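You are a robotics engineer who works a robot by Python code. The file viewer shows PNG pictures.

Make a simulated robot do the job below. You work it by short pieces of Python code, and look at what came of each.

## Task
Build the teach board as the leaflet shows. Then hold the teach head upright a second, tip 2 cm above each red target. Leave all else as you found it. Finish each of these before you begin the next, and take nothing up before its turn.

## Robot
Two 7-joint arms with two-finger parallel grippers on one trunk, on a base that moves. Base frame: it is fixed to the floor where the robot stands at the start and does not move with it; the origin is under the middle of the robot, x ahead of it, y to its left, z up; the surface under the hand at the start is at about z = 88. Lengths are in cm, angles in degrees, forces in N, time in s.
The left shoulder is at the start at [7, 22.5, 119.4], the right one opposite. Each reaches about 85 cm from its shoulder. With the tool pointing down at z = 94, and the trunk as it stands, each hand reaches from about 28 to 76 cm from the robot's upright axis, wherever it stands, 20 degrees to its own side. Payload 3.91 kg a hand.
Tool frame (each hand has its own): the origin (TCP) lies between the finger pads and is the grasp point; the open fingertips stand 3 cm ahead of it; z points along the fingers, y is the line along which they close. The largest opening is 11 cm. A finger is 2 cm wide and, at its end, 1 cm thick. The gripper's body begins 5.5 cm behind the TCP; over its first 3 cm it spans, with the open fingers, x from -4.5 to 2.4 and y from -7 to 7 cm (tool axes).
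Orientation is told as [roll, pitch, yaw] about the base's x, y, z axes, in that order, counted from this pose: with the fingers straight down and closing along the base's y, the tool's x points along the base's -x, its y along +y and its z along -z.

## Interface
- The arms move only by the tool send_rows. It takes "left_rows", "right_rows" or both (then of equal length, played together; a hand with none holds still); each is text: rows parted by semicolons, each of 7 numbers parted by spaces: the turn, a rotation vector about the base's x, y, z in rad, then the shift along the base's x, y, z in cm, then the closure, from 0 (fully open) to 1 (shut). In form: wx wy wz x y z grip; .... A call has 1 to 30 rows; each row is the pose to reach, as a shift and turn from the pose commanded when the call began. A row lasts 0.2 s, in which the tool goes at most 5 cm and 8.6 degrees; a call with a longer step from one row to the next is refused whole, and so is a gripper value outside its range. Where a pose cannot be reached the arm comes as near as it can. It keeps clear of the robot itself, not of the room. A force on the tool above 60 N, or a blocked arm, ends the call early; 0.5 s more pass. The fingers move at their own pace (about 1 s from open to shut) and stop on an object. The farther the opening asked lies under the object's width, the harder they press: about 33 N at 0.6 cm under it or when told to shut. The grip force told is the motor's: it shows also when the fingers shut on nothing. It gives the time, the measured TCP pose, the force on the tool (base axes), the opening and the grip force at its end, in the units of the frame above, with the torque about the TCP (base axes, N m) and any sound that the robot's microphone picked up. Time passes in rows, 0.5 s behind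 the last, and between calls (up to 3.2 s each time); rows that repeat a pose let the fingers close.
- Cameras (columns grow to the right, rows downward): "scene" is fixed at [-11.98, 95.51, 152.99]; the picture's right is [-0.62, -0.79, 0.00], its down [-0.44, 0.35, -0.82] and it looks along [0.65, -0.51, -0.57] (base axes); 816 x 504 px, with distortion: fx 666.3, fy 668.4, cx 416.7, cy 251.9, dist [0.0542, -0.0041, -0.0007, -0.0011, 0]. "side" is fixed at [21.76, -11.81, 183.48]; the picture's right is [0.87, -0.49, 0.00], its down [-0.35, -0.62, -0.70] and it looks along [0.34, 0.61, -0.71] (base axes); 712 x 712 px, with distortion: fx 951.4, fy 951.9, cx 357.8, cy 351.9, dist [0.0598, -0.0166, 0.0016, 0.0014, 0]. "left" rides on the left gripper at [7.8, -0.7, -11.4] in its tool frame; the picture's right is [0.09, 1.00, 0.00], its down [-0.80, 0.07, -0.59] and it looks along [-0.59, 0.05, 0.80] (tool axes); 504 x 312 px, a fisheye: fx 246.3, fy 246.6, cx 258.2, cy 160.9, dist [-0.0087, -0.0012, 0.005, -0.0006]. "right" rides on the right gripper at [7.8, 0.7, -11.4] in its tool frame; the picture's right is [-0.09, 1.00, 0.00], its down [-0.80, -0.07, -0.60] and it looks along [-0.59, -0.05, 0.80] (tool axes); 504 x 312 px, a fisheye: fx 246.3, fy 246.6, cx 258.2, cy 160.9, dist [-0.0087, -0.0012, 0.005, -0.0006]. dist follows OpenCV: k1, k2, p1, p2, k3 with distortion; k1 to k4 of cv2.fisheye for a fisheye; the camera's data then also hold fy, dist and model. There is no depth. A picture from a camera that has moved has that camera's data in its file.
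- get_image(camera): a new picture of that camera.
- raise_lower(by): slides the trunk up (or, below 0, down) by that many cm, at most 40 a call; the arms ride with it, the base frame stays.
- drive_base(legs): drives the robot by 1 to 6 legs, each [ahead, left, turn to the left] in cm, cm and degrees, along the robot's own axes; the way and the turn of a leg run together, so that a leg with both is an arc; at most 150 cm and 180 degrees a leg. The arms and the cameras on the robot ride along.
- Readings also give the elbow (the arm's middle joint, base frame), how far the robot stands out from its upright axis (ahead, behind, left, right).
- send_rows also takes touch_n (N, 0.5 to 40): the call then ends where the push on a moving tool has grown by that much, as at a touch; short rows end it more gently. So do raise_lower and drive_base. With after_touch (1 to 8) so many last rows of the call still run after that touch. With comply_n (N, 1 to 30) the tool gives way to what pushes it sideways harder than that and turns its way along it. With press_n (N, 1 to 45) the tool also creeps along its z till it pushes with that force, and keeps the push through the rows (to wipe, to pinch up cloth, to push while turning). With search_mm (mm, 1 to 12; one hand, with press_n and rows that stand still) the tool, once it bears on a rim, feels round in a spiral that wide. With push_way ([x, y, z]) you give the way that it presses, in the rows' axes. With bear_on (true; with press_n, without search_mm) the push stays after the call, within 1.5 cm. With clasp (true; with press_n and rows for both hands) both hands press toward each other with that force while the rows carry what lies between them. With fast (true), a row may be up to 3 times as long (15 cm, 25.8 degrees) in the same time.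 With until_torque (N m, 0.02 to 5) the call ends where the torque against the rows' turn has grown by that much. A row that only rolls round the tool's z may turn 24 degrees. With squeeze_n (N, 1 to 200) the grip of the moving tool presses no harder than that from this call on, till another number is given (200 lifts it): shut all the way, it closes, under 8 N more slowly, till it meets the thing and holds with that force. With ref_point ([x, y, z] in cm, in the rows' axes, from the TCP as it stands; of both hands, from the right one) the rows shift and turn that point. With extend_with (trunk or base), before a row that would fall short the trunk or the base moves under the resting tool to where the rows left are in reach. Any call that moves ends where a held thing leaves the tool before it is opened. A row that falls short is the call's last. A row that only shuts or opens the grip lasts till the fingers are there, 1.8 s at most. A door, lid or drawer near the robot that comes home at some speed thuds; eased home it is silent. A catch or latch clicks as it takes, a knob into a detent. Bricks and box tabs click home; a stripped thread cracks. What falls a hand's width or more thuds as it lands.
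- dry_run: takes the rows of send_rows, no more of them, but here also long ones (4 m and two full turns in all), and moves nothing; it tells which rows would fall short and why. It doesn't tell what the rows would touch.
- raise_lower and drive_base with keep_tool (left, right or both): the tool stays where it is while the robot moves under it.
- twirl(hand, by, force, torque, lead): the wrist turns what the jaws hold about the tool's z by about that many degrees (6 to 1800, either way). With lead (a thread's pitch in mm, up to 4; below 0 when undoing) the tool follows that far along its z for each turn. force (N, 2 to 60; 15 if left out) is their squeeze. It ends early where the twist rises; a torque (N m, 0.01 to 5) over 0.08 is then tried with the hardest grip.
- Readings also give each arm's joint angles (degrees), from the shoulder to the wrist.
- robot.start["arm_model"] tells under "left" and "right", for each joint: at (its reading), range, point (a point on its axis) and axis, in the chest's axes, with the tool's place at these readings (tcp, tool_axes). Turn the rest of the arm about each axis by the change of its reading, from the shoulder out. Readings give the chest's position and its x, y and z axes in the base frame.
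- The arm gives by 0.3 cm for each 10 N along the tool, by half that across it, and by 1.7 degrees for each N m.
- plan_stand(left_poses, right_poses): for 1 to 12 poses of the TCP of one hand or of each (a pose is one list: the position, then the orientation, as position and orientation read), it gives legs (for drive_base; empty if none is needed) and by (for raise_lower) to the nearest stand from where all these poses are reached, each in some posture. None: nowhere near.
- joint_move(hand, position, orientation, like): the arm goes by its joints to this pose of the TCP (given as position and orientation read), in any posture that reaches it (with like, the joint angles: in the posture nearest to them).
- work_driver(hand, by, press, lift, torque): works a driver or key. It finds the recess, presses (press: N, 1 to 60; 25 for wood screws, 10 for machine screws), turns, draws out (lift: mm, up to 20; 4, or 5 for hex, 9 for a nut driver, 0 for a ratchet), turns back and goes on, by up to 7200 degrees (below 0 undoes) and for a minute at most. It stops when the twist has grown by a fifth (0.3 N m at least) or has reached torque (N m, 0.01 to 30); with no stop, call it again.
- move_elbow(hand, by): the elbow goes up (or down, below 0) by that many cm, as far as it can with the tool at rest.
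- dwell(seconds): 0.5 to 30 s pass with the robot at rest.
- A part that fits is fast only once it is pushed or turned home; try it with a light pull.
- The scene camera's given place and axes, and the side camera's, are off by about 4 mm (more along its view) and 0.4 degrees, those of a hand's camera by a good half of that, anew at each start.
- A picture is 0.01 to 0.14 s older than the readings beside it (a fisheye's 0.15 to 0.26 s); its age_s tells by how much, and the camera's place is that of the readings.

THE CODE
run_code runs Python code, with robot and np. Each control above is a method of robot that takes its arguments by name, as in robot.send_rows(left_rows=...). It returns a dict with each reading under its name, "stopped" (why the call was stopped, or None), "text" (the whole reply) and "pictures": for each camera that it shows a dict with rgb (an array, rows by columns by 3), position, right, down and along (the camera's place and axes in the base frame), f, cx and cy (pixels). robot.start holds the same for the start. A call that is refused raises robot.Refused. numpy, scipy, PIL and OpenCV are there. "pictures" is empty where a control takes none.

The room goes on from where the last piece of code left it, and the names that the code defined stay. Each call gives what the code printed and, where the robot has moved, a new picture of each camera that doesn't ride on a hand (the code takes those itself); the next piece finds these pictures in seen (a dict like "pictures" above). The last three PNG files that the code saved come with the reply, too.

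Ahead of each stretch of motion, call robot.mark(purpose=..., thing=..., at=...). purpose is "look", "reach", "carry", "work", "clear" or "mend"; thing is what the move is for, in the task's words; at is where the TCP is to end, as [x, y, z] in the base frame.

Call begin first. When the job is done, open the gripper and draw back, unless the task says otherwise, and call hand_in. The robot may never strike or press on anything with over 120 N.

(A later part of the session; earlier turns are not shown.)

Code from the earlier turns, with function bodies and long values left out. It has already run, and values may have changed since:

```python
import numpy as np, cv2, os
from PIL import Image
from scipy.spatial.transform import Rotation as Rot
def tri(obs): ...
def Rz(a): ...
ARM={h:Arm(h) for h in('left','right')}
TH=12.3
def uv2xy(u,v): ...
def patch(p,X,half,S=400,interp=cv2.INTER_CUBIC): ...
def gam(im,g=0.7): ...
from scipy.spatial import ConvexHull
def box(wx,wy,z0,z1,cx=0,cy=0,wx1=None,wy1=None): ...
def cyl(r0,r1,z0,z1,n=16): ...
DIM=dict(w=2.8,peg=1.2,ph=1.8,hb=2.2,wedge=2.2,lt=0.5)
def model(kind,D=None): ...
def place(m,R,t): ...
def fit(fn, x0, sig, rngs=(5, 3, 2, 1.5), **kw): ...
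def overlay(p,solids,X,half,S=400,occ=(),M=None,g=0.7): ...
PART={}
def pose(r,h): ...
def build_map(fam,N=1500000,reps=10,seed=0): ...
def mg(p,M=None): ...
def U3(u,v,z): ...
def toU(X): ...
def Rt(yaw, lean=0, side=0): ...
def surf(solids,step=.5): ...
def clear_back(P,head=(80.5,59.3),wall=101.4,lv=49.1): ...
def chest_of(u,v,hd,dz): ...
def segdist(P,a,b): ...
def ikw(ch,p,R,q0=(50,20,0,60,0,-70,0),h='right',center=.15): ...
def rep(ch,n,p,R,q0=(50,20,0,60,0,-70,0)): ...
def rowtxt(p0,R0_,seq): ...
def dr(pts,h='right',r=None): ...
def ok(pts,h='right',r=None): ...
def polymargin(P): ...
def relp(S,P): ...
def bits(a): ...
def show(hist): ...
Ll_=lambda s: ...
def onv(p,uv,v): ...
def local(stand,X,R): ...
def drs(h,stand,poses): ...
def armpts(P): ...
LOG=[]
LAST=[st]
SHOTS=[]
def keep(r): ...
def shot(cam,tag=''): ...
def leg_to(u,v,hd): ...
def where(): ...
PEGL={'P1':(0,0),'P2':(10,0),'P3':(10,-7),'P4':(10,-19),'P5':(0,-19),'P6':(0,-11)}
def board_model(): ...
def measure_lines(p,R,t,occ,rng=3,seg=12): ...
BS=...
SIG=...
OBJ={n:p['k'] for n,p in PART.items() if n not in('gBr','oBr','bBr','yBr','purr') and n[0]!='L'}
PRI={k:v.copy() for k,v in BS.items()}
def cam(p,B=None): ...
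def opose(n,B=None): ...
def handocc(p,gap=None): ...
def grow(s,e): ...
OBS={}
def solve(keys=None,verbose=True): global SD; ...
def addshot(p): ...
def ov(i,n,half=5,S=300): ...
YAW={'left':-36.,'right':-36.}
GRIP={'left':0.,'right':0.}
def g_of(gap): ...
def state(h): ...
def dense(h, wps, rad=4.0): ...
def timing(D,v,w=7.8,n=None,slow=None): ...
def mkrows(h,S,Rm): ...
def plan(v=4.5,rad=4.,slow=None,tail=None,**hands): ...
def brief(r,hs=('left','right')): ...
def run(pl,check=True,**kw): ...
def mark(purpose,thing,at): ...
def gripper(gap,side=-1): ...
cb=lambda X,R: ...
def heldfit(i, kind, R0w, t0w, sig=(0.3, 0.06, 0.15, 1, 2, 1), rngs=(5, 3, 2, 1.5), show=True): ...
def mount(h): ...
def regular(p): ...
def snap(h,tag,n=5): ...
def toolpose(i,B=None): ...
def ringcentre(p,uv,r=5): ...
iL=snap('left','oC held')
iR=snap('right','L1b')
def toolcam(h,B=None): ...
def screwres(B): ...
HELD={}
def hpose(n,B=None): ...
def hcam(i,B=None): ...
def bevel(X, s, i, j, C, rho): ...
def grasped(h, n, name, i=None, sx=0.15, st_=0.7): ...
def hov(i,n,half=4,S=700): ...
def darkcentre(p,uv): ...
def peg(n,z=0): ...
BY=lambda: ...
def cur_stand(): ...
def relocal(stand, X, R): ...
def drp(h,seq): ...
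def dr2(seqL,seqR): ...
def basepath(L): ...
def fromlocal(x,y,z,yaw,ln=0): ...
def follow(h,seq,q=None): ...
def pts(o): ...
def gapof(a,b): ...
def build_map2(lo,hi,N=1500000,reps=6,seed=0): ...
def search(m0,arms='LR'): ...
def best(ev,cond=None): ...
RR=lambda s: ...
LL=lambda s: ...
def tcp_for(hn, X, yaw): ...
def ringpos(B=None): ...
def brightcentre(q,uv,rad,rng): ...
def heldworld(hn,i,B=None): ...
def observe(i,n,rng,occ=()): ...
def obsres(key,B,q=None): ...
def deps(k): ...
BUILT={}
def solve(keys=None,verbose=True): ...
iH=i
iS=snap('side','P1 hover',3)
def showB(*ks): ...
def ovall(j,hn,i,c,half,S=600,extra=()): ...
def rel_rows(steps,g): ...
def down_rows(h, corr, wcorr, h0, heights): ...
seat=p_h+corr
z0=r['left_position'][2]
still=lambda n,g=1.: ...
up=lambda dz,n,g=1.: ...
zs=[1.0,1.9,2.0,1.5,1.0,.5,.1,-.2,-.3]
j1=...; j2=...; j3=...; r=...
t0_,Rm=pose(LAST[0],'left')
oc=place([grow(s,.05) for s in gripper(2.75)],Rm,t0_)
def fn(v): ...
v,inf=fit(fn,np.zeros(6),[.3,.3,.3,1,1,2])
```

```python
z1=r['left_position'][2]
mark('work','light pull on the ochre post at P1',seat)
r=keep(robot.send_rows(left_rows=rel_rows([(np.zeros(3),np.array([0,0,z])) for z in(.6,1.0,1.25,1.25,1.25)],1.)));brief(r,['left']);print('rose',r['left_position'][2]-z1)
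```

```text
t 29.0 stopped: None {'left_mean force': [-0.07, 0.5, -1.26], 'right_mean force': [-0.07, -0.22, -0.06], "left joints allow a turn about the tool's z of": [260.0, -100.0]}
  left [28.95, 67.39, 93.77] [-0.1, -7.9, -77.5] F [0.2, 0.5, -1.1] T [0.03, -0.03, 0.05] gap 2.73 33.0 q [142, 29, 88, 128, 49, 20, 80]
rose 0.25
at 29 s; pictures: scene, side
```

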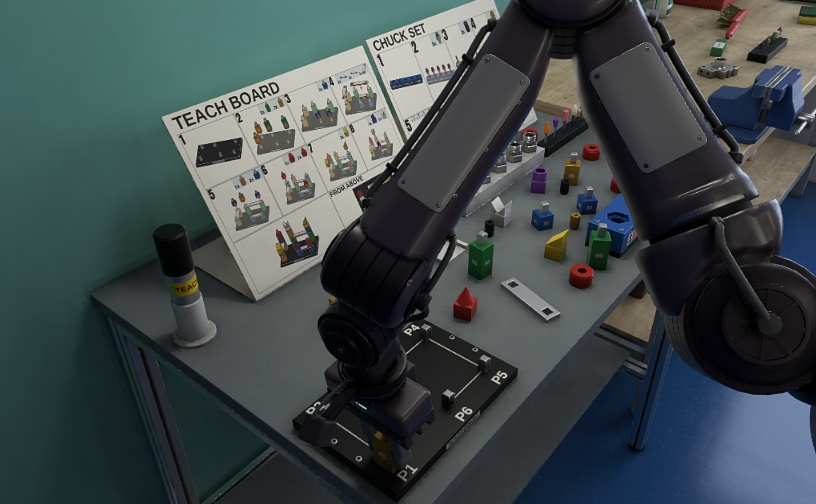

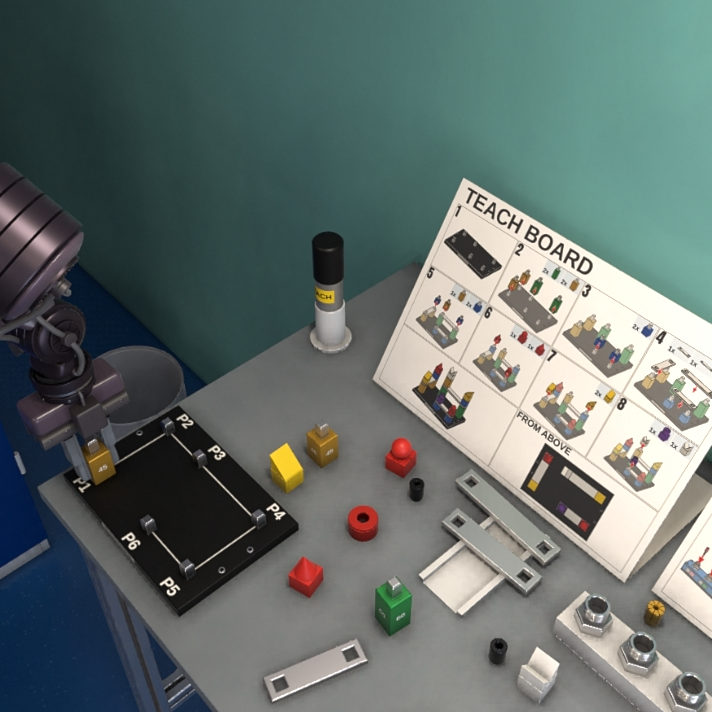

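```python
Rb,tb=opose('board')
def fnb(v,js):
    b=box(17+2*v[2],25+2*v[2],v[1],v[0],cx=5,cy=-9.5);b['E']=b['E'][:8];out=[]
    for j in js:
        p=SHOTS[j];oc=[grow(s,.3) for s in handocc(p)]+[grow(s,.2) for s in place(board_model()[1:],Rb,tb)]
        out.append((cam(p),place([b],Rb,tb),oc))
    return out
for js in([0],[iS],[0,iS],[0,iS,4,iH]):
    v,inf=fit(lambda v:fnb(v,js),[0,-1.46,0],[.3,.3,.01],rngs=(2,1.5,1.5),wl=1,silonly=True);print(js,np.round(v,3),inf['n'],inf['rms'],inf['sd'])
Image.fromarray(np.hstack([overlay(p,s,peg('P5'),8,900,occ=o,M=M,g=.55) for (p,s,o),M in list(zip(fnb(v,js),inf['Ms']))[:2]])).save('a.png')
print(toolpose(iL)[0],toolpose(9)[0],SHOTS[9]['raw'][2],BS['zt'],BS['board'])
```

```text
[0] [-7.900e-02 -1.444e+00 -1.000e-03] 56 0.35 [0.022 0.032 0.012]
[14] [-0.127 -1.394  0.012] 63 0.12 [0.012 0.015 0.006]
[0, 14] [-0.106 -1.415  0.007] 119 0.29 [0.016 0.023 0.009]
[0, 14, 4, 13] [-0.144 -1.363  0.035] 178 0.41 [0.027 0.041 0.016]
[80.38358552 74.77220702 92.57403473] [80.38358552 74.77220702 92.57403473] [80.39 74.73 92.57] [88.01285448] [28.95192304 66.97689622 89.46789754 12.43914522]
at 29 s; pictures: a.png
```

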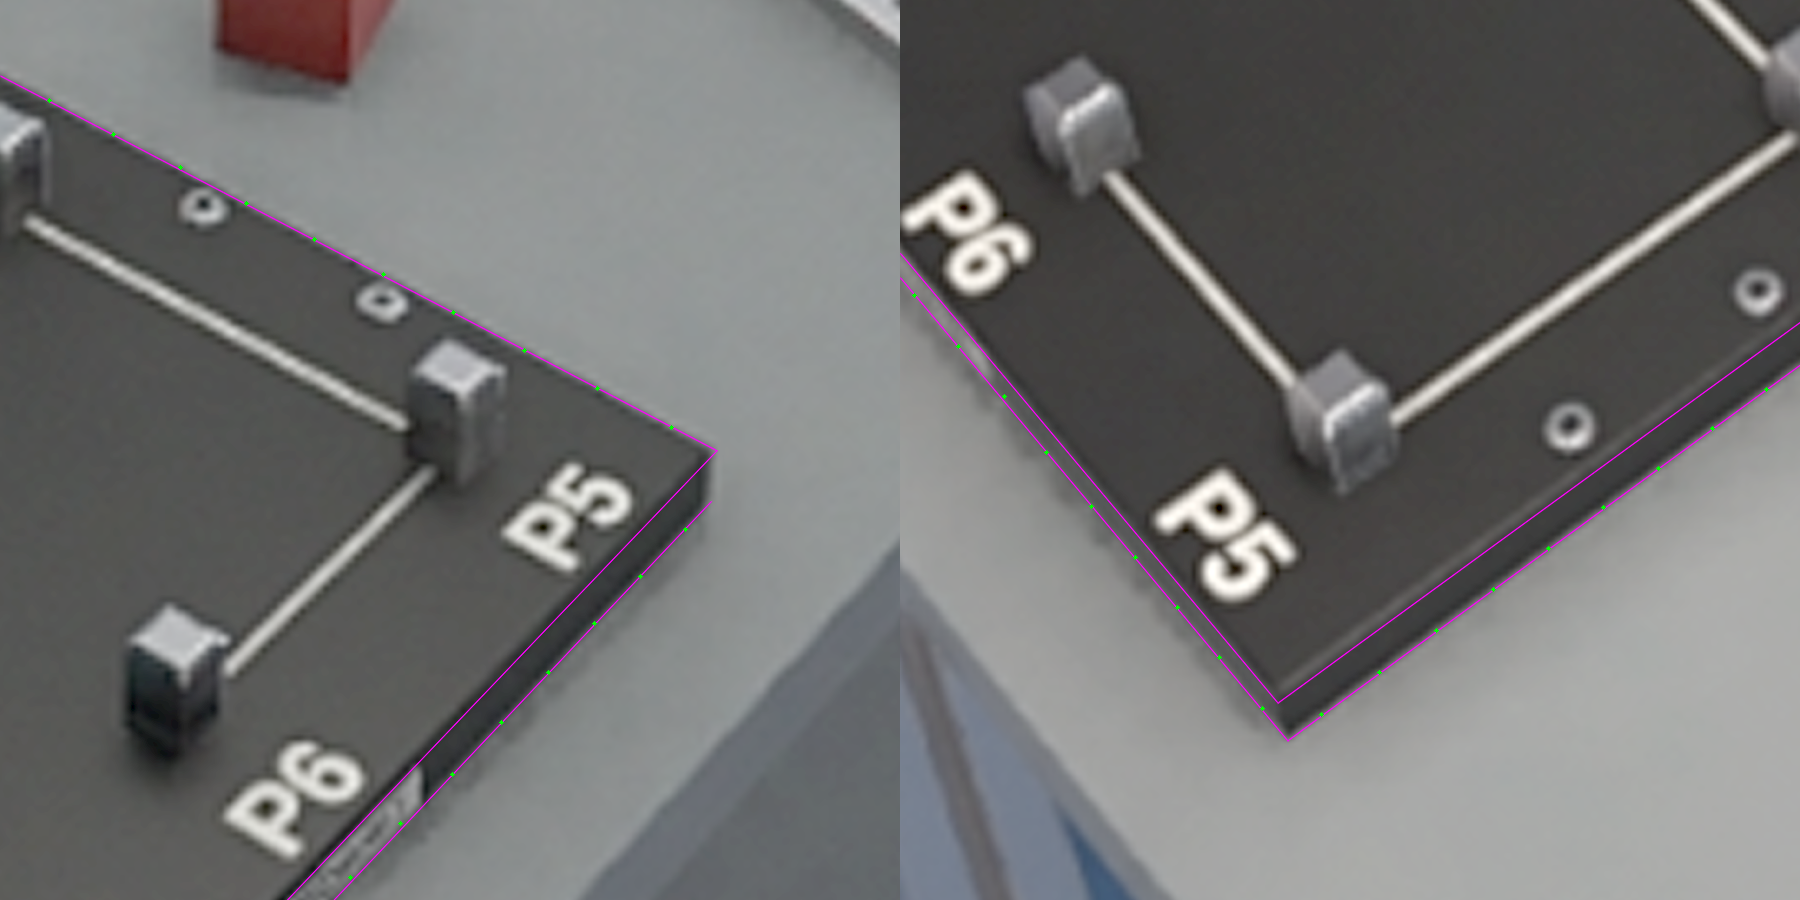

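```python
sq,dq=cam(SHOTS[0]),cam(SHOTS[iS]);r1,r5=cam(SHOTS[1]),cam(SHOTS[iR])
def T2(*o):
    X,e=tri(list(o));return np.round(X,1)
print('ring1',T2((sq,(582,270.5)),(r1,(1182/3,62/3))))
print('ring2',T2((sq,(411,281)),(dq,(363,517))))
print('ring3',T2((sq,(621,179)),(r1,(646/3,345/3))),'ring4',T2((sq,(592,147.5)),(r1,(585/3,522/3))))
print('col1',T2((sq,(376.5,257.5)),(dq,(416.5,482.5))),'col2',T2((sq,(489.5,222.5)),(dq,(499,644))),'col3',T2((sq,(565,181)),(r1,(822/3,425/3))),'col4',T2((sq,(575.5,214.5)),(r1,(970/3,263/3))))
print('fix screws',T2((sq,(597,220.5)),(r1,(1022/3,167/3))),T2((sq,(621.3,229)),(r1,(1004/3,78/3))),T2((sq,(681.5,144.5)),(r1,(360/3,382/3))))
print('chuck',T2((sq,(466,175.5)),(dq,(595,605))),'block corner',T2((sq,(466.5,201)),(dq,(555,614))),T2((sq,(446,195)),(dq,(584,591))))
print('rack',T2((sq,(445.5,261.5)),(dq,(421,573))),T2((sq,(467,245)),(dq,(462,610))))
for n,k,x,y,a,z in [('LS','L8',40.6,31.6,-5,88.7),('LM','L10',64.7,34.3,104.3,89.7),('LL','L12',69.1,37.3,99.8,89.7)]:
    def fn(v):
        s=place(model(k,dict(DIM,lt=.01)),Rz(v[3]),v[:3]);return [(c,s,()) for c in (sq,dq)]
    v,inf=fit(fn,[x,y,z,a],[1,1,1,10],rngs=(3,2,1.5,1.5),wl=1);print(n,np.round(v,2),inf['n'],inf['rms'],inf['sd'])
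    PART[n]=dict(k=k,x=v[0],y=v[1],a=v[3],z=v[2])
```

```text
ring1 [38.7 21.8 90.3]
ring2 [53.6 44.7 90.3]
ring3 [53.7 -7.6 90.4] ring4 [ 65.9 -14.   90.5]
col1 [61.5 45.6 90.8] col2 [58.  23.7 90.7] col3 [59.7  1.8 90.6] col4 [50.1 10.1 90.8]
fix screws [44.3 12.  93.1] [40.  11.1 93.1] [ 52.4 -24.5  93. ]
chuck [67.5 20.8 95. ] block corner [64.7 23.2 91.8] [69.4 24.  91.3]
rack [56.  35.7 88.8] [57.4 29.6 88.8]
LS [40.49 31.68 88.66 -5.13] 76 0.26 [0.022 0.008 0.013 0.145]
LM [ 64.62  34.35  89.58 104.26] 76 0.21 [0.015 0.014 0.024 0.098]
LL [69.02 37.36 89.56 99.76] 84 0.16 [0.011 0.011 0.017 0.059]
at 29 s; pictures: none, as the robot has not moved
```

```python
def at(s,x,y,z=88,a=0): return place([s],Rz(a),np.array([x,y,z]))[0]
def tb_(u0,u1,v0,v1,z0,z1): return place([box(u1-u0,v1-v0,z0,z1,cx=(u0+u1)/2,cy=(v0+v1)/2)],Rz(TH),np.zeros(3))[0]
STAT={}
for k,(x,y) in enumerate([(38.7,21.8),(53.6,44.7),(53.7,-7.6),(65.9,-14)]):STAT['ring%d'%k]=at(cyl(1.9,1.9,0,2.5),x,y)
for k,(x,y) in enumerate([(61.5,45.6),(58,23.7),(59.7,1.8),(50.1,10.1)]):STAT['collet%d'%k]=at(cyl(.85,.85,0,2.9),x,y)
a_,b_,c_=toU([44.3,12,0]),toU([40,11.1,0]),toU([52.4,-24.5,0]);STAT['fixture']=tb_(b_[0]-.85,a_[0]+.85,c_[1]-.9,a_[1]+.9,88,93.1)
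a_=toU([64.7,23.2,0]);STAT['chucks']=tb_(a_[0],a_[0]+5.2,a_[1]-32,a_[1]+.2,88,95.3);STAT['bits']=tb_(70,76,-45,-22,88,97)
STAT['head']=at(cyl(2,2,0,17.7),*uv2xy(80.2,59.5));STAT['holder']=at(cyl(3.1,3.1,0,.8),*uv2xy(80.2,59.3))
V=np.array([U3(u+du,v,z) for du in(0,.3) for u,z in((79.07,88),(94,114.5)) for v in(-40,49.3)]);STAT['leaflet']=dict(V=V,E=[],w=0)
STAT['table']=tb_(36.3,101,-42,63.3,85,88);STAT['bench']=tb_(36,101,-120,-42.5,85,91.5)
ONTABLE=[n for n in OBJ if n!='oC']+['LS','LM','LL'];DIM['lt']=.6
BS['lt']=np.array([.6]);PRI['lt']=np.array([.65]);SIG['lt']=[.1]
def opose(n,B=None):
    B=B or BS;v=B[n]
    if n=='board':return Rz(v[3]),v[:3]
    if n in BUILT:
        pg,z,nl,rot=BUILT[n];Rb,tb=opose('board',B);xy=np.mean([PEGL[k] for k in pg.split('-')],0)
        return Rb@Rz(rot+v[2]),tb+Rb@np.r_[xy+v[:2],z+nl*B['lt'][0]+v[3]]
    return Rz(v[2]),np.r_[v[:2],B['zt'][0]+(v[3] if len(v)>3 else 0)]
for n,z in(('LS',0),('LM',.97),('LL',.97)):
    OBJ[n]=PART[n]['k'];BS[n]=np.array([PART[n]['x'],PART[n]['y'],PART[n]['a'],z]);PRI[n]=BS[n].copy();SIG[n]=[.15,.15,.5,.001 if z==0 else .15];SD[n]=np.array(SIG[n])
def built(name,kind,pg,z,nl,rot=0):
    BUILT[name]=(pg,z,nl,rot);OBJ[name]=kind;BS[name]=np.zeros(4);PRI[name]=np.zeros(4);SIG[name]=[.04,.04,1.5,.02];SD[name]=np.array(SIG[name])
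built('P1a','o','P1',0,0)
def world(skip=()):
    Wd={k:[s] for k,s in STAT.items()}
    for n in ONTABLE+list(BUILT):Wd[n]=place(model(OBJ[n]),*opose(n))
    bm=place(board_model(),*opose('board'));Wd['board']=bm[:1]
    for k,s in zip(PEGL,bm[1:]):Wd['peg'+k]=[s]
    return {k:[ConvexHull(s['V']).equations for s in v] for k,v in Wd.items() if k not in skip}
def clearance(pl,held={},skip=(),gap0={},show=4,sub=3):
    Wd=world(skip);res={}
    for h,S in pl['S'].items():
        S=np.vstack([state(h)[0],S]);t=np.arange(0,len(S)-.99,1/sub);S=np.stack([np.interp(t,np.arange(len(S)),S[:,j]) for j in range(6)],1);cache={}
        for k,s in enumerate(S):
            gap=round(max(11*(1-s[5]),2.8),1)
            if gap not in cache:
                cache[gap]=surf(gripper(gap,-1 if h=='left' else 1),.6)
                if held.get(h):cache[gap]=np.vstack([cache[gap],surf(place([q for q in model(HELD[held[h]][1]) if len(q['V'])==8],*hpose(held[h])),.6)])
            P=cache[gap]@Rt(s[3],s[4]).T+s[:3]
            for n,eqs in Wd.items():
                d=min((P@e[:,:3].T+e[:,3]).max(1).min() for e in eqs)
                if d<res.get(n,(9,))[0]:res[n]=(round(float(d),2),round(k/sub,1))
    print('clearance',sorted(res.items(),key=lambda z:z[1][0])[:show]);return res
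TIP={'g':2.3,'o':1.5,'b':.7,'y':.6,'cone':.55,'ball':.55,'pur':.55,'V':.6}
def grasp_pose(n,yaw,lean=0,tip=None):
    R,t=opose(n);tip=TIP[OBJ[n]] if tip is None else tip;Rm=Rt(yaw,lean)
    return t+[0,0,tip+np.sin(np.radians(abs(lean)))]-3*Rm[:,2]+(Rz(yaw)@[1.3*np.sin(np.radians(lean)),0,0])
def plan_pick(h,n,yaw,zup,zover,gap=4.6,lean=0,tip=None,via=(),rise=True,close=True,**other):
    s,_=state(h);G=grasp_pose(n,yaw,lean,tip);g=g_of(gap);w=[]
    if rise:w.append((np.r_[s[:2],zup],None if False else s[3],s[4],GRIP[h]))
    w+=[(np.array(v,float),None,None,None) for v in via]
    w+=[(np.r_[G[:2],zover],yaw,lean,g),(G,yaw,lean,g)]
    slow=lambda D:np.where((np.linalg.norm(D[:,:3]-G,axis=1)<6),2.0,np.where(np.linalg.norm(D[:,:3]-s[:3],axis=1)<5,2.6,9))
    pl=plan(rad=2.5,slow=slow,tail=[{h:1.}] if close else None,**{h:w},**other);pl['G']=G;return pl
def let_go(h,thing,gap=4.6,dz=0.):
    mark('clear',thing,LAST[0][h+'_position'])
    rows=([(np.zeros(3),np.array([0,0,dz]))] if dz else [])
    txt=(rel_rows(rows,GRIP[h])+'; ' if dz else '')+rel_rows([(np.zeros(3),np.array([0,0,dz]))],g_of(gap))
    r=keep(robot.send_rows(**{h+'_rows':txt}));GRIP[h]=g_of(gap);brief(r,[h]);return r
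GRIP['left']=g_of(4.4)
pl=plan_pick('left','oA',BS['oA'][2]-90,102,101.5,gap=4.4);GRIP['left']=1.
print(pl['n'],np.round(pl['G'],2));clearance(dict(pl,S={'left':pl['S']['left'][:-1]}),show=6)
for s in pl['S']['left']:print(np.round(s,1))
```

```text
15 [54.56 56.79 92.51]
clearance [('P1a', (-0.09, 0.0)), ('yA', (0.64, 14.0)), ('pegP1', (0.71, 0.0)), ('oA', (0.8, 14.0)), ('board', (1.19, 0.0)), ('table', (1.51, 14.0))]
[ 29.   67.4  94.7 -77.5   7.9   0.6]
[ 29.   67.4  97.2 -77.5   7.9   0.6]
[ 29.   67.4 100.4 -77.5   7.9   0.6]
[ 32.3  66.  101.9 -77.7   6.9   0.6]
[ 36.3  64.4 101.9 -77.9   5.6   0.6]
[ 40.2  62.7 101.8 -78.2   4.4   0.6]
[ 44.2  61.1 101.7 -78.4   3.2   0.6]
[ 48.2  59.4 101.6 -78.6   2.    0.6]
[ 52.1  57.8 101.5 -78.9   0.7   0.6]
[ 54.6  56.8  98.9 -79.    0.    0.6]
[ 54.6  56.8  96.8 -79.    0.    0.6]
[ 54.6  56.8  94.9 -79.    0.    0.6]
[ 54.6  56.8  93.1 -79.    0.    0.6]
[ 54.6  56.8  92.5 -79.    0.    0.6]
[ 54.6  56.8  92.5 -79.    0.    1. ]
at 29 s; pictures: none, as the robot has not moved
```

```python
let_go('left','ochre post 45 on P1',4.4,dz=-.3)
pl=plan_pick('left','oA',BS['oA'][2]-90,102,101.5,gap=4.4)
mark('reach','second ochre post 45',pl['G']);r=run(pl)
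def after_grasp(h,n,hn,rngs=(4,3,2,1.5),**kw):
    i=snap(h,n+' held');grasped(h,n,hn,i,**kw);SHOTS[i]['held']=hn
    for rg in rngs:observe(i,hn,rg);solve([hn],False)
    showB(hn);ONTABLE.remove(n);return i
i=after_grasp('left','oA','h_oA');Image.fromarray(hov(i,'h_oA')).save('a.png')
```

```text
t 30.3 stopped: None {"left joints allow a turn about the tool's z of": [260.0, -100.0]}
  left [29.03, 67.41, 93.29] [0.0, -7.8, -77.5] F [0.6, -0.2, -0.5] T [-0.01, 0.0, -0.05] gap 4.37 0.2 q [142, 30, 89, 128, 49, 19, 80]
t 34.3 stopped: None {"left joints allow a turn about the tool's z of": [320.0, -90.0]}
  left [54.37, 56.79, 92.58] [-0.2, 0.0, -78.7] F [-0.8, -0.1, -0.5] T [-0.05, 0.02, 0.0] gap 2.75 32.8 q [127, 32, 121, 81, 41, 38, 122]
h_oA start [-0.01  4.63  0.08  0.    0.  ] y was 0.22 rot 90
h_oA [ 0.04  4.56 -0.13 -0.01  0.05] [0.03 0.05 0.47 0.01 0.19]
at 34 s; pictures: scene, side, a.png
```

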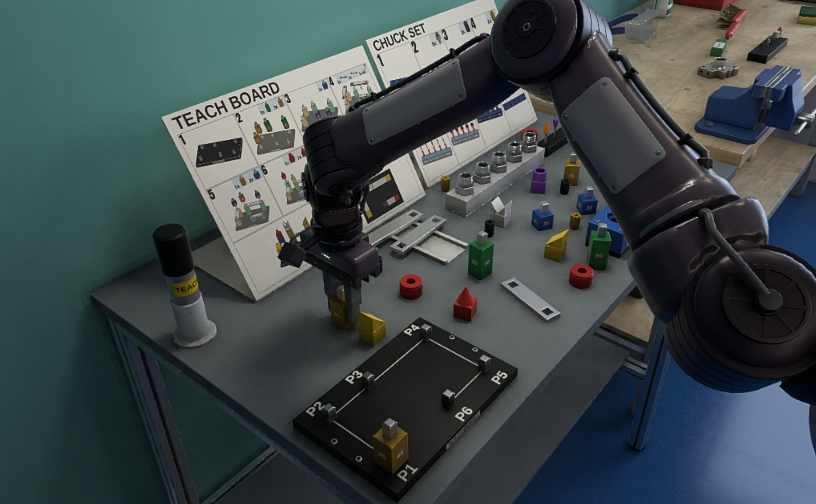

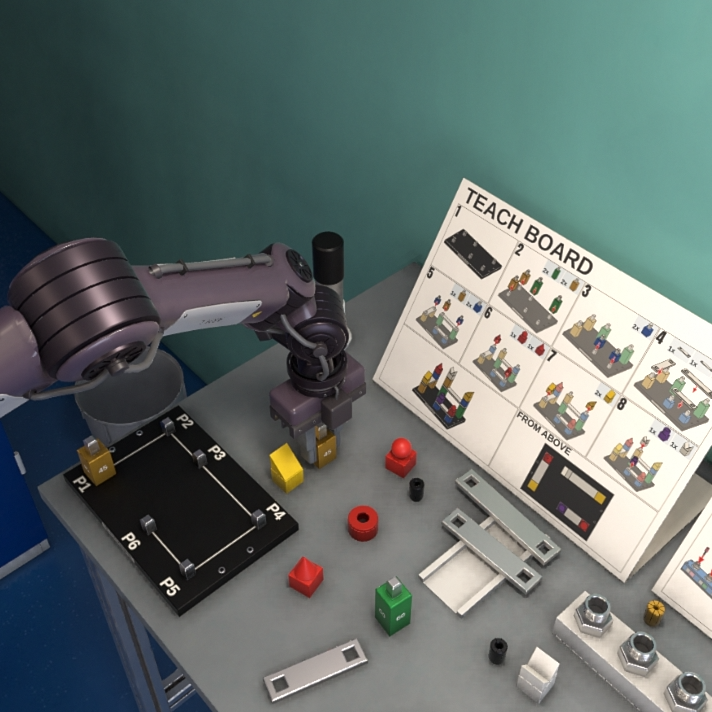

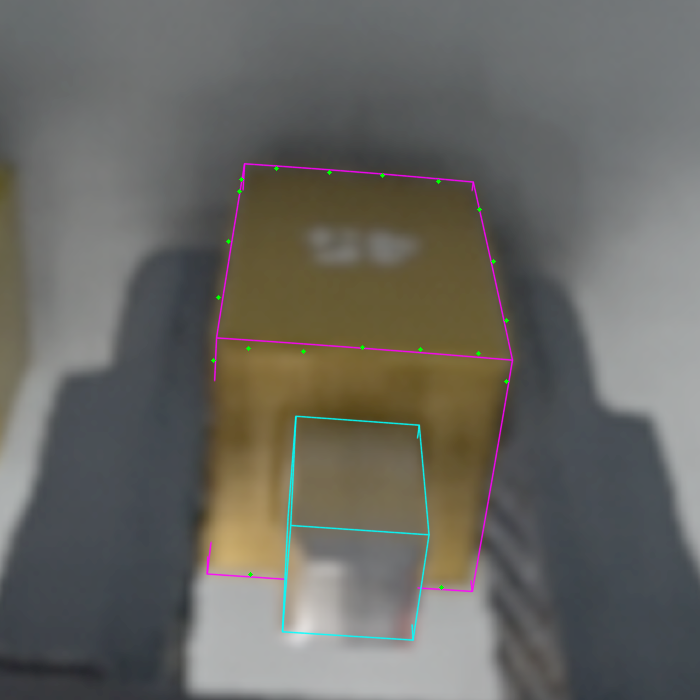

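```python
EST={}
def state(h):
    p,R=pose(LAST[0],h)
    if h in EST and np.linalg.norm(EST[h]-p)<.45:p=EST[h].copy()
    y=np.degrees(np.arctan2(-R[0,1],R[1,1]));y+=360*round((YAW[h]-y)/360)
    z=Rz(-y)@R[:,2];ln=np.degrees(np.arctan2(z[0],-z[2]))
    return np.r_[p,y,ln,GRIP[h]],R
def fuse(h,pred,k=.4):
    p=np.array(LAST[0][h+'_position']);d=p-pred;EST[h]=np.where(np.abs(d)<.35,pred+k*d,p)
def run(pl,check=True,**kw):
    if check:
        t=robot.dry_run(**pl['rows'])['text']
        if 'fall short' in t: raise RuntimeError(t)
    r=keep(robot.send_rows(**pl['rows'],**kw))
    for h,S in pl['S'].items():
        YAW[h]=S[-1,3];GRIP[h]=S[-1,5];fuse(h,S[-1,:3]);print('  off',np.round(np.array(r[h+'_position'])-S[-1,:3],2))
    brief(r,list(pl['S']))
    if r['stopped'] and 'touch_n' not in kw: raise RuntimeError(r['stopped'])
    return r
EST['left']=toolpose(i)[0]
def seat_of(pg,z,nl):
    Rb,tb=opose('board');return tb+Rb@np.r_[np.mean([PEGL[k] for k in pg.split('-')],0),z+nl*BS['lt'][0]]
def plan_carry(h,hn,seatX,yaw,zbot,hov_h=3.4,via=(),zbot2=None,**other):
    s,_=state(h);Hh,ln=tcp_for(hn,seatX+[0,0,hov_h],yaw);dz=Hh[2]-(seatX[2]+hov_h);z1=zbot+dz;z2=max((zbot if zbot2 is None else zbot2)+dz,Hh[2]+1.5)
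    w=[(np.r_[s[:2],z1],s[3],s[4],1.)]+[(np.array(v,float)+[0,0,dz],None,None,None) for v in via]+[(np.r_[Hh[:2],z2],yaw,ln,1.),(Hh,yaw,ln,1.)]
    slow=lambda D:np.where(np.linalg.norm(D[:,:3]-s[:3],axis=1)<5,2.6,np.where(np.linalg.norm(D[:,:3]-Hh,axis=1)<3,2.6,9))
    pl=plan(rad=2.5,slow=slow,**{h:w},**other);pl['H']=Hh;return pl
def look_place(h,hn,seatX,others=(),fixed=True,tag='hover',full=False):
    i=snap(h,hn+' '+tag);SHOTS[i]['held']=hn;js=[]
    if fixed:
        for c in fixed if isinstance(fixed,(list,tuple)) else ('side',):
            j=snap(c,hn+' '+tag,3);SHOTS[j]['link']=i;js.append(j)
    oc=lambda n:[s for m in BUILT if m!=n for s in place(model(OBJ[m]),*opose(m))]
    for rg in(3,2,1.5):
        for n in('board','rings')+tuple(others):observe(i,n,rg,[grow(s,.05) for s in oc(n)])
        observe(i,hn,rg)
        for j in js:observe(j,hn,rg,oc(hn))
        solve(None if full and rg==1.5 else ['shot%d'%i,hn]+[n for n in others],rg==1.5)
    R,t=heldworld(hn,i);Rb,tb=opose('board');w=Rot.from_matrix(Rb.T@R).as_euler('zyx',degrees=True);w[0]-=90*round(w[0]/90)
    up=Rb.T@R[:,2];print('offset',np.round(Rb.T@(t-seatX),3),'yaw',round(w[0],2),'tilt',np.round(np.degrees(up[:2]),2),{n:len(OBS[(i,n)][0]) for n in('board','rings',hn)+tuple(others) if (i,n) in OBS});showB(hn,'shot%d'%i,*others)
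    EST[h]=toolpose(i)[0];ex=[s for m in BUILT for s in place(model(OBJ[m]),*opose(m))]
    Image.fromarray(np.hstack([ovall(i,hn,i,t,9,800,ex)]+[ovall(j,hn,i,t,7,800,ex) for j in js])).save('a.png')
    return i
def insert(h,hn,i,seatX,thing,yaw_off=0.,touch=10,top=2.2,step=.4):
    R,t=heldworld(hn,i);Rb,_=opose('board');corr=seatX-t;h0=-corr[2]
    a=np.degrees(np.arctan2((Rb.T@R)[1,0],(Rb.T@R)[0,0]));a-=90*round(a/90);wz=np.radians(yaw_off-a)
    p0,Rm=toolpose(i);seat=p0+corr
    wc=np.array([0,0,wz]);corr=corr-np.cross(wc,t-p0)
    hs=[z for z in np.arange(top,h0-.4,.6)][::-1] or [top]
    hs=hs+list(np.arange(top-step,-.75,-step))
    mark('carry',thing,seat)
    r=keep(robot.send_rows(**{h+'_rows':down_rows(h,corr,wc,h0,hs)},touch_n=touch));r['stopped']=(r['stopped'] or '')[:40] or None
    print('t',r['t'],r['stopped'],'F',r[h+'_force'],'T',r[h+'_torque'],'gap',r[h+'_finger_gap'],[ (k,v) for k,v in r.items() if 'sound' in k or 'heard' in k])
    d=np.array(r[h+'_position'])-seat;print('from seat',np.round(d,2));fuse(h,seat);return d
X=seat_of('P2',0,0);pl=plan_carry('left','h_oA',X,BY()-90,95.5);c=clearance(pl,{'left':'h_oA'})
if min(v[0] for k,v in c.items() if k!='table')>.5:
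    mark('carry','second ochre post 45 to peg P2',pl['H']);run(pl);i=look_place('left','h_oA',X,('P1a',),full=True)
```

```text
clearance [('table', (0.08, 0.0)), ('yA', (1.18, 3.7)), ('pegP2', (1.6, 9.0)), ('board', (3.4, 9.0))]
  off [ 0.1  -0.04 -0.13]
t 36.6 stopped: None {"left joints allow a turn about the tool's z of": [280.0, -90.0]}
  left [38.84, 69.04, 97.3] [0.5, 0.2, -77.9] F [0.4, 0.5, -0.7] T [-0.02, 0.02, -0.01] gap 2.75 33.1 q [137, 26, 94, 112, 48, 28, 97]
rms 0.6 894 screws 0.41
offset [ 0.133 -0.072  3.278] yaw -0.34 tilt [-0.52  0.39] {'board': 6, 'rings': 4, 'h_oA': 20, 'P1a': 25}
h_oA [ 0.08  4.57 -0.54 -0.01  0.02] [0.05 0.06 0.34 0.01 0.19]
shot20 [ 0.01  0.05 -0.04  0.03 -0.06 -0.03] [0.03 0.03 0.03 0.08 0.08 0.07]
P1a [-0.02 -0.02 -0.11  0.01] [0.02 0.02 0.75 0.02]
at 37 s; pictures: scene, side, a.png
```

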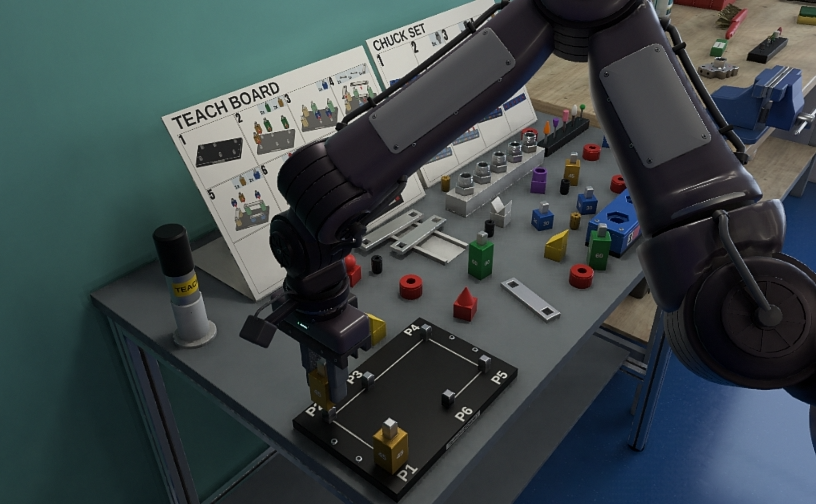

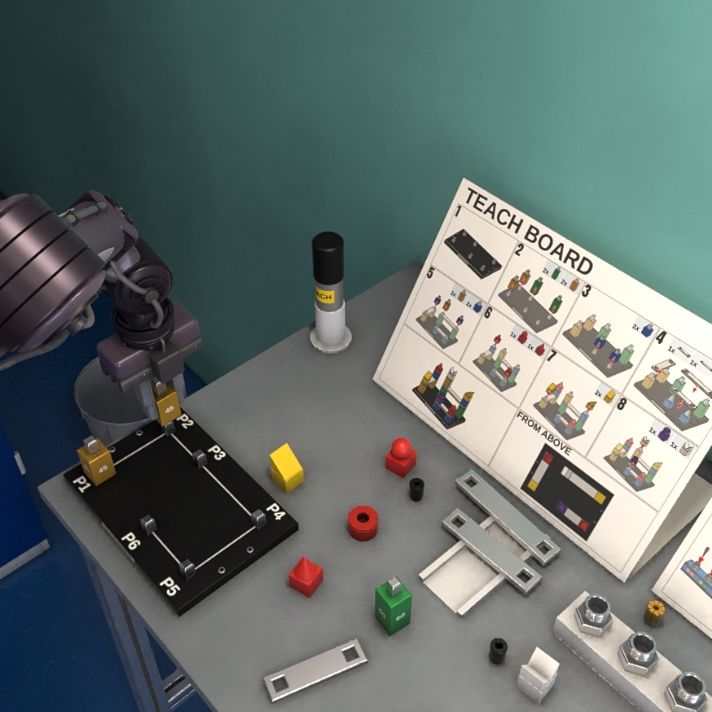

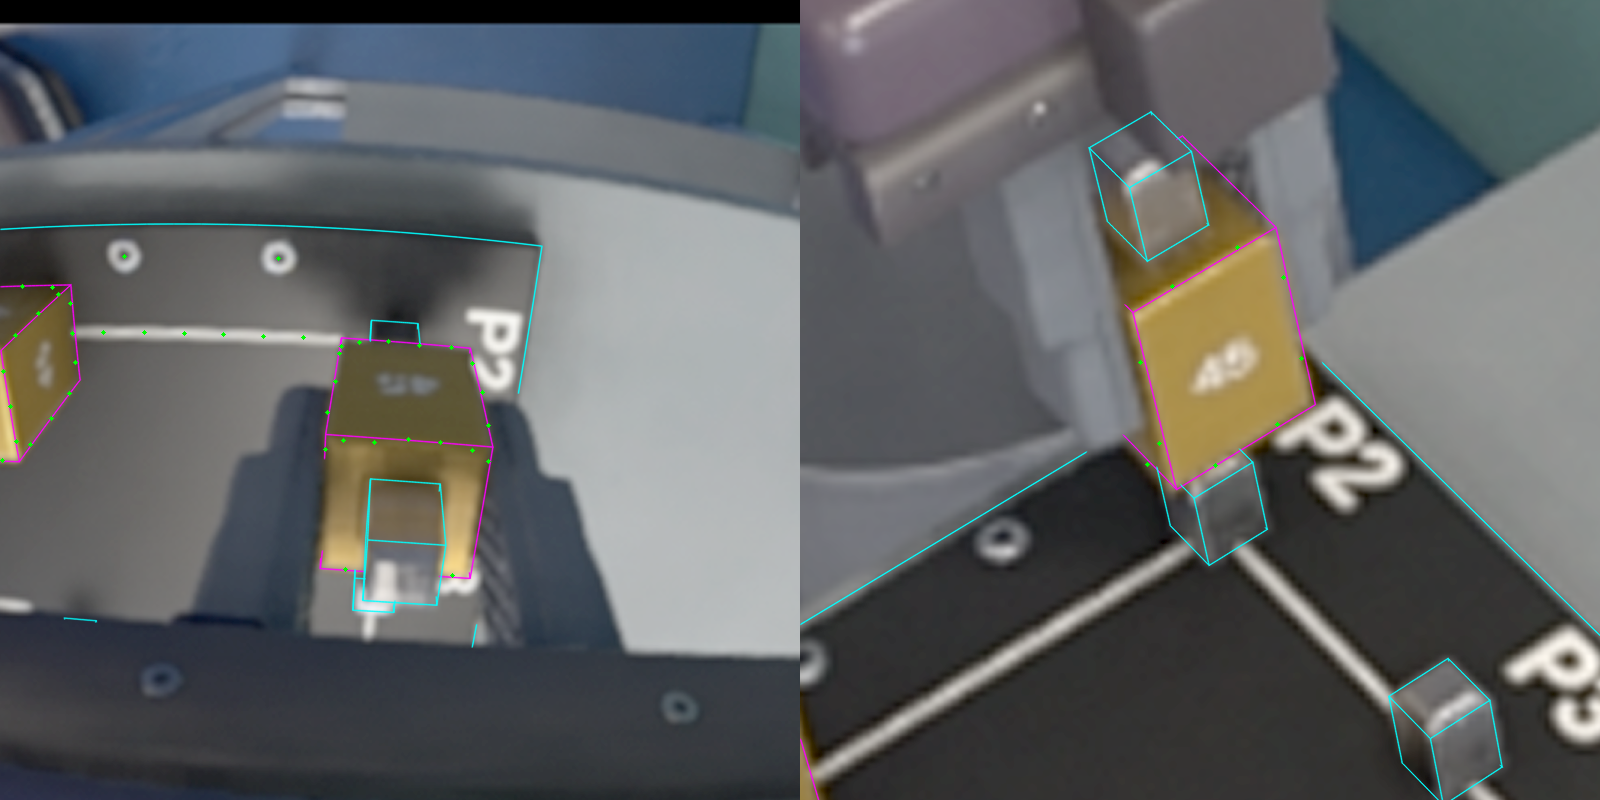

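```python
d=insert('left','h_oA',i,X,'second ochre post 45 onto peg P2')
if abs(d[2])<.2:
    built('P2a','o','P2',0,0);let_go('left','ochre post 45 on P2',4.6)
    pl=plan_pick('left','gA',BS['gA'][2]-90,102,102.5,gap=4.6);c=clearance(dict(pl,S={'left':pl['S']['left'][:-1]}))
    if min(v[0] for v in c.values())>.5:
        mark('reach','green post 60',pl['G']);run(pl);i=after_grasp('left','gA','h_gA');Image.fromarray(hov(i,'h_gA',4.5)).save('a.png')
```

```text
t 39.1 stopped in row 9 (left hand): the force  F [1.2, -1.9, 1.1] T [-0.09, -0.06, 0.02] gap 2.75 []
from seat [0.23 0.06 0.01]
t 40.1 stopped: None {'left_mean force': [0.98, -0.79, 0.44], 'right_mean force': [-0.3, 0.07, -0.07], "left joints allow a turn about the tool's z of": [280.0, -90.0]}
  left [38.66, 69.29, 94.08] [0.3, 0.1, -77.4] F [-0.8, -0.1, 0.6] T [0.0, -0.02, 0.02] gap 4.63 0.1 q [135, 29, 98, 111, 46, 24, 97]
clearance [('P2a', (0.82, 2.0)), ('gA', (0.9, 16.0)), ('board', (1.6, 0.0)), ('pegP2', (1.62, 1.0))]
  off [-0.37  0.03 -0.02]
t 44.7 stopped: None {"left joints allow a turn about the tool's z of": [340.0, -40.0]}
  left [50.17, 32.82, 93.24] [0.1, -0.1, -85.4] F [0.5, -0.7, 0.4] T [0.06, 0.03, -0.01] gap 2.79 33.2 q [123, 7, 136, 84, 42, 37, 143]
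h_gA start [-0.06  5.34  0.17  0.    0.  ] y was 0.33 rot 90
h_gA [ 0.03  5.31 -0.32 -0.01 -0.01] [0.04 0.05 0.48 0.01 0.19]
at 45 s; pictures: scene, side, a.png
```

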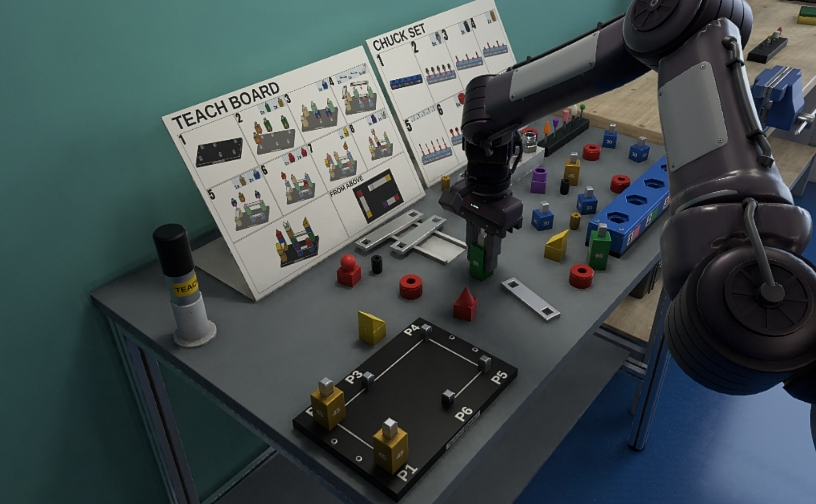

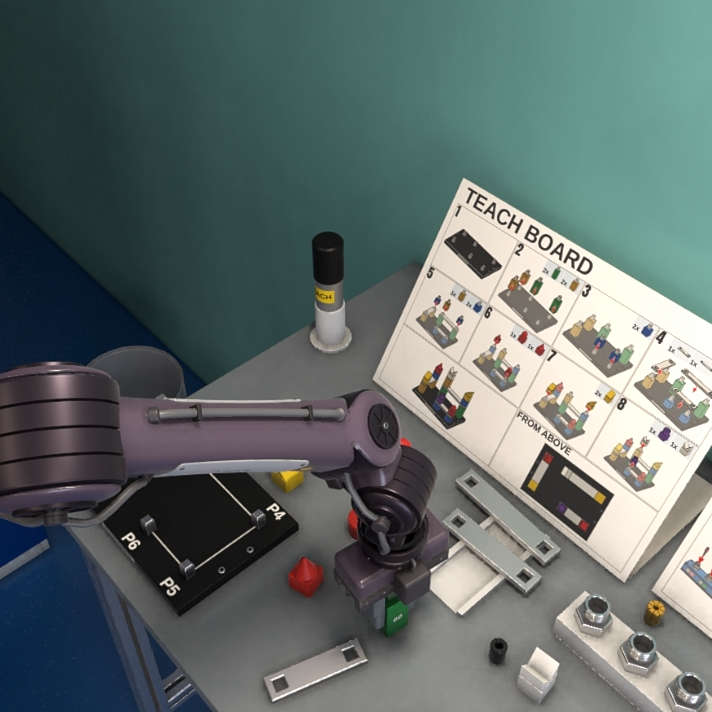

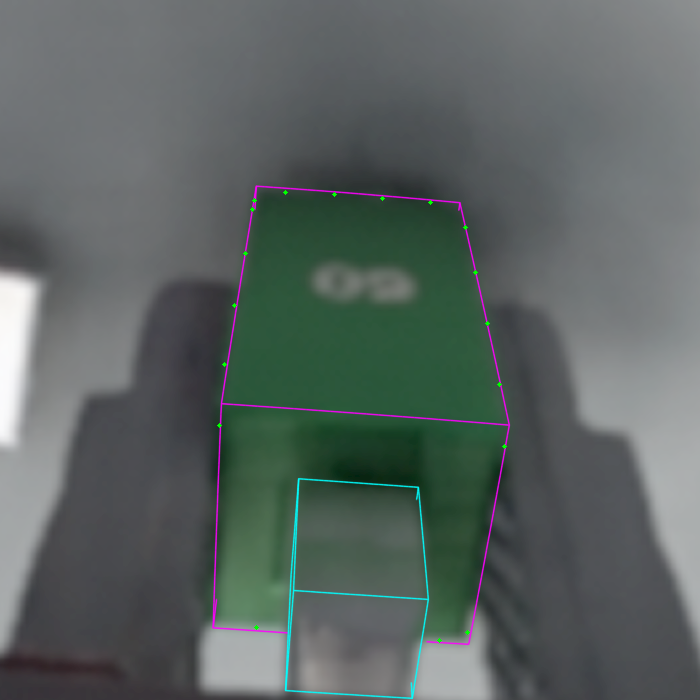

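```python
for p in SHOTS:
    if 'raw' in p:
        m,M=mount(p['cam']);c=p['raw'][0]-p['Rt']@m;print(p['id'],p['cam'],p['tag'],'reading-cam',np.round(p['raw'][2]-c,2),'BA',np.round(BS['shot%d'%p['id']],2),p['age_s'])
q=robot.get_image(camera='left')['pictures']['left'];print(q['position'],SHOTS[i]['raw'][0])
for l in LOG[-6:]:print(l['t'],l['left_position'],l['left_orientation'],l['chest position'],l['trunk travel left (down, up)'])
print(peg('P2'),BS['gA'])
A=ARM['left']
for l in LOG[-8:]:
    p,R=A.fk(np.array(l['left_joint angles']));print(np.round(np.array(l['chest position'])+np.array(l['chest axes']).T@p-l['left_position'],2),np.round(np.array(l['chest position'])+np.array(l['chest axes'])@p-l['left_position'],2))
```

```text
1 right start reading-cam [-0.1   0.02 -0.01] BA [ 0.    0.03 -0.04 -0.01  0.01  0.  ] 0.229
2 left start reading-cam [-0.13  0.02  0.01] BA [-0.03  0.   -0.02  0.    0.03  0.  ] 0.203
4 left L1 reading-cam [-0.03 -0.09 -0.1 ] BA [-0.02 -0.01  0.01 -0.02  0.03  0.01] 0.184
5 right L1 reading-cam [-0.05 -0.03  0.05] BA [ 0.01  0.01  0.03 -0.02 -0.01  0.02] 0.209
8 left oC reading-cam [ 0.04  0.01 -0.09] BA [-0.    0.01 -0.01  0.    0.01  0.  ] 0.186
9 left oC held reading-cam [ 0.01 -0.08 -0.01] BA [-0.  0. -0. -0.  0. -0.] 0.21
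10 left oC held reading-cam [ 0.01 -0.08 -0.01] BA [ 0.  0.  0. -0.  0.  0.] 0.21
11 right L1b reading-cam [-0.04 -0.02  0.05] BA [-0.  0. -0.  0.  0.  0.] 0.202
12 left N1 reading-cam [-0.11  0.01 -0.07] BA [-0.02 -0.04  0.03 -0.1   0.03 -0.06] 0.183
13 left P1 hover reading-cam [ 0.11  0.08 -0.1 ] BA [ 0.04 -0.05  0.02 -0.05 -0.08  0.01] 0.201
18 left P1 pressed reading-cam [ 0.01 -0.04 -0.11] BA [ 0.  0.  0. -0.  0.  0.] 0.197
19 left oA held reading-cam [ 0.04  0.05 -0.13] BA [-0. -0. -0. -0.  0.  0.] 0.19
20 left h_oA hover reading-cam [-0.01  0.19 -0.12] BA [ 0.01  0.05 -0.04  0.03 -0.06 -0.03] 0.199
22 left gA held reading-cam [-0.06 -0.05 -0.11] BA [0. 0. 0. 0. 0. 0.] 0.186
[ 48.91  40.61 104.77] [ 48.91  40.61 104.77]
30.3 [29.03, 67.41, 93.29] [0.0, -7.8, -77.5] [-18.67, 42.83, 119.49] [-68.9, 25.1]
34.3 [54.37, 56.79, 92.58] [-0.2, 0.0, -78.7] [-18.58, 42.91, 119.41] [-68.9, 25.1]
36.6 [38.84, 69.04, 97.3] [0.5, 0.2, -77.9] [-18.56, 42.82, 119.49] [-68.9, 25.1]
39.1 [38.93, 69.1, 94.05] [0.3, 0.1, -77.4] [-18.55, 42.79, 119.48] [-68.9, 25.1]
40.1 [38.66, 69.29, 94.08] [0.3, 0.1, -77.4] [-18.57, 42.84, 119.49] [-68.9, 25.1]
44.7 [50.17, 32.82, 93.24] [0.1, -0.1, -85.4] [-18.6, 42.73, 119.45] [-68.9, 25.1]
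[38.7017439  69.11734913 89.43777131] [50.54493317 32.79223846  4.72843375]
[-0.29  0.28  0.13] [-8.314e+01  1.607e+01 -6.000e-02]
[-0.28  0.    0.09] [-82.45  15.89   0.22]
[-0.43  0.02  0.17] [-82.58  15.79   0.29]
[-0.3   0.1   0.18] [-103.39   53.7     0.54]
[-0.29  0.05  0.19] [-96.2   23.32   0.37]
[-0.34  0.05  0.21] [-96.35  23.25   0.37]
[-0.11 -0.01  0.17] [-96.17  23.1    0.36]
[-0.2   0.11  0.23] [-75.09  79.02   0.59]
at 45 s; pictures: none, as the robot has not moved
```

```python
def carry(h,hn,X,yaw,zbot,thing,others=(),minc=.5,fixed=True,full=True,**kw):
    pl=plan_carry(h,hn,X,yaw,zbot,**kw);c=clearance(pl,{h:hn})
    if min(v[0] for k,v in c.items() if k!='table')<minc: raise RuntimeError('tight')
    mark('carry',thing,pl['H']);run(pl);return look_place(h,hn,X,others,fixed=fixed,full=full)
def fetch(h,n,yaw,zup,zover,thing,gap=4.6,minc=.5,**kw):
    pl=plan_pick(h,n,yaw,zup,zover,gap=gap,**kw);c=clearance(dict(pl,S={k:v[:-1] for k,v in pl['S'].items()}))
    if min(v[0] for k,v in c.items() if k!='table')<minc: raise RuntimeError('tight')
    mark('reach',thing,pl['G']);run(pl);i=after_grasp(h,n,'h_'+n);EST[h]=(EST[h]+toolpose(i)[0])/2;Image.fromarray(hov(i,'h_'+n,4.5)).save('b.png');return i
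X=seat_of('P3',0,0);i=carry('left','h_gA',X,BY()-90,95.5,'green post 60 to peg P3',('P1a','P2a'))
```

```text
clearance [('table', (-0.07, 0.0)), ('pegP3', (1.6, 12.0)), ('LS', (1.69, 0.0)), ('cone', (2.38, 5.0))]
  off [ 0.11 -0.09 -0.24]
t 47.6 stopped: None {"left joints allow a turn about the tool's z of": [290.0, -80.0]}
  left [40.34, 62.14, 97.9] [0.0, 0.3, -77.4] F [-0.1, 0.0, -1.6] T [-0.03, -0.03, -0.03] gap 2.79 33.5 q [135, 16, 101, 114, 49, 29, 107]
rms 0.6 975 screws 0.41
offset [ 0.088 -0.161  3.285] yaw 0.14 tilt [0.01 0.58] {'board': 12, 'h_gA': 17, 'P1a': 12, 'P2a': 11}
h_gA [ 0.02  5.27 -0.81 -0.01 -0.  ] [0.04 0.05 0.3  0.01 0.18]
shot23 [ 0.02 -0.04 -0.01 -0.04 -0.03  0.03] [0.02 0.02 0.03 0.07 0.07 0.07]
P1a [-0.01 -0.06 -0.45 -0.  ] [0.02 0.01 0.53 0.02]
P2a [-0.02 -0.   -0.    0.  ] [0.02 0.02 0.62 0.02]
at 48 s; pictures: scene, side, a.png
```

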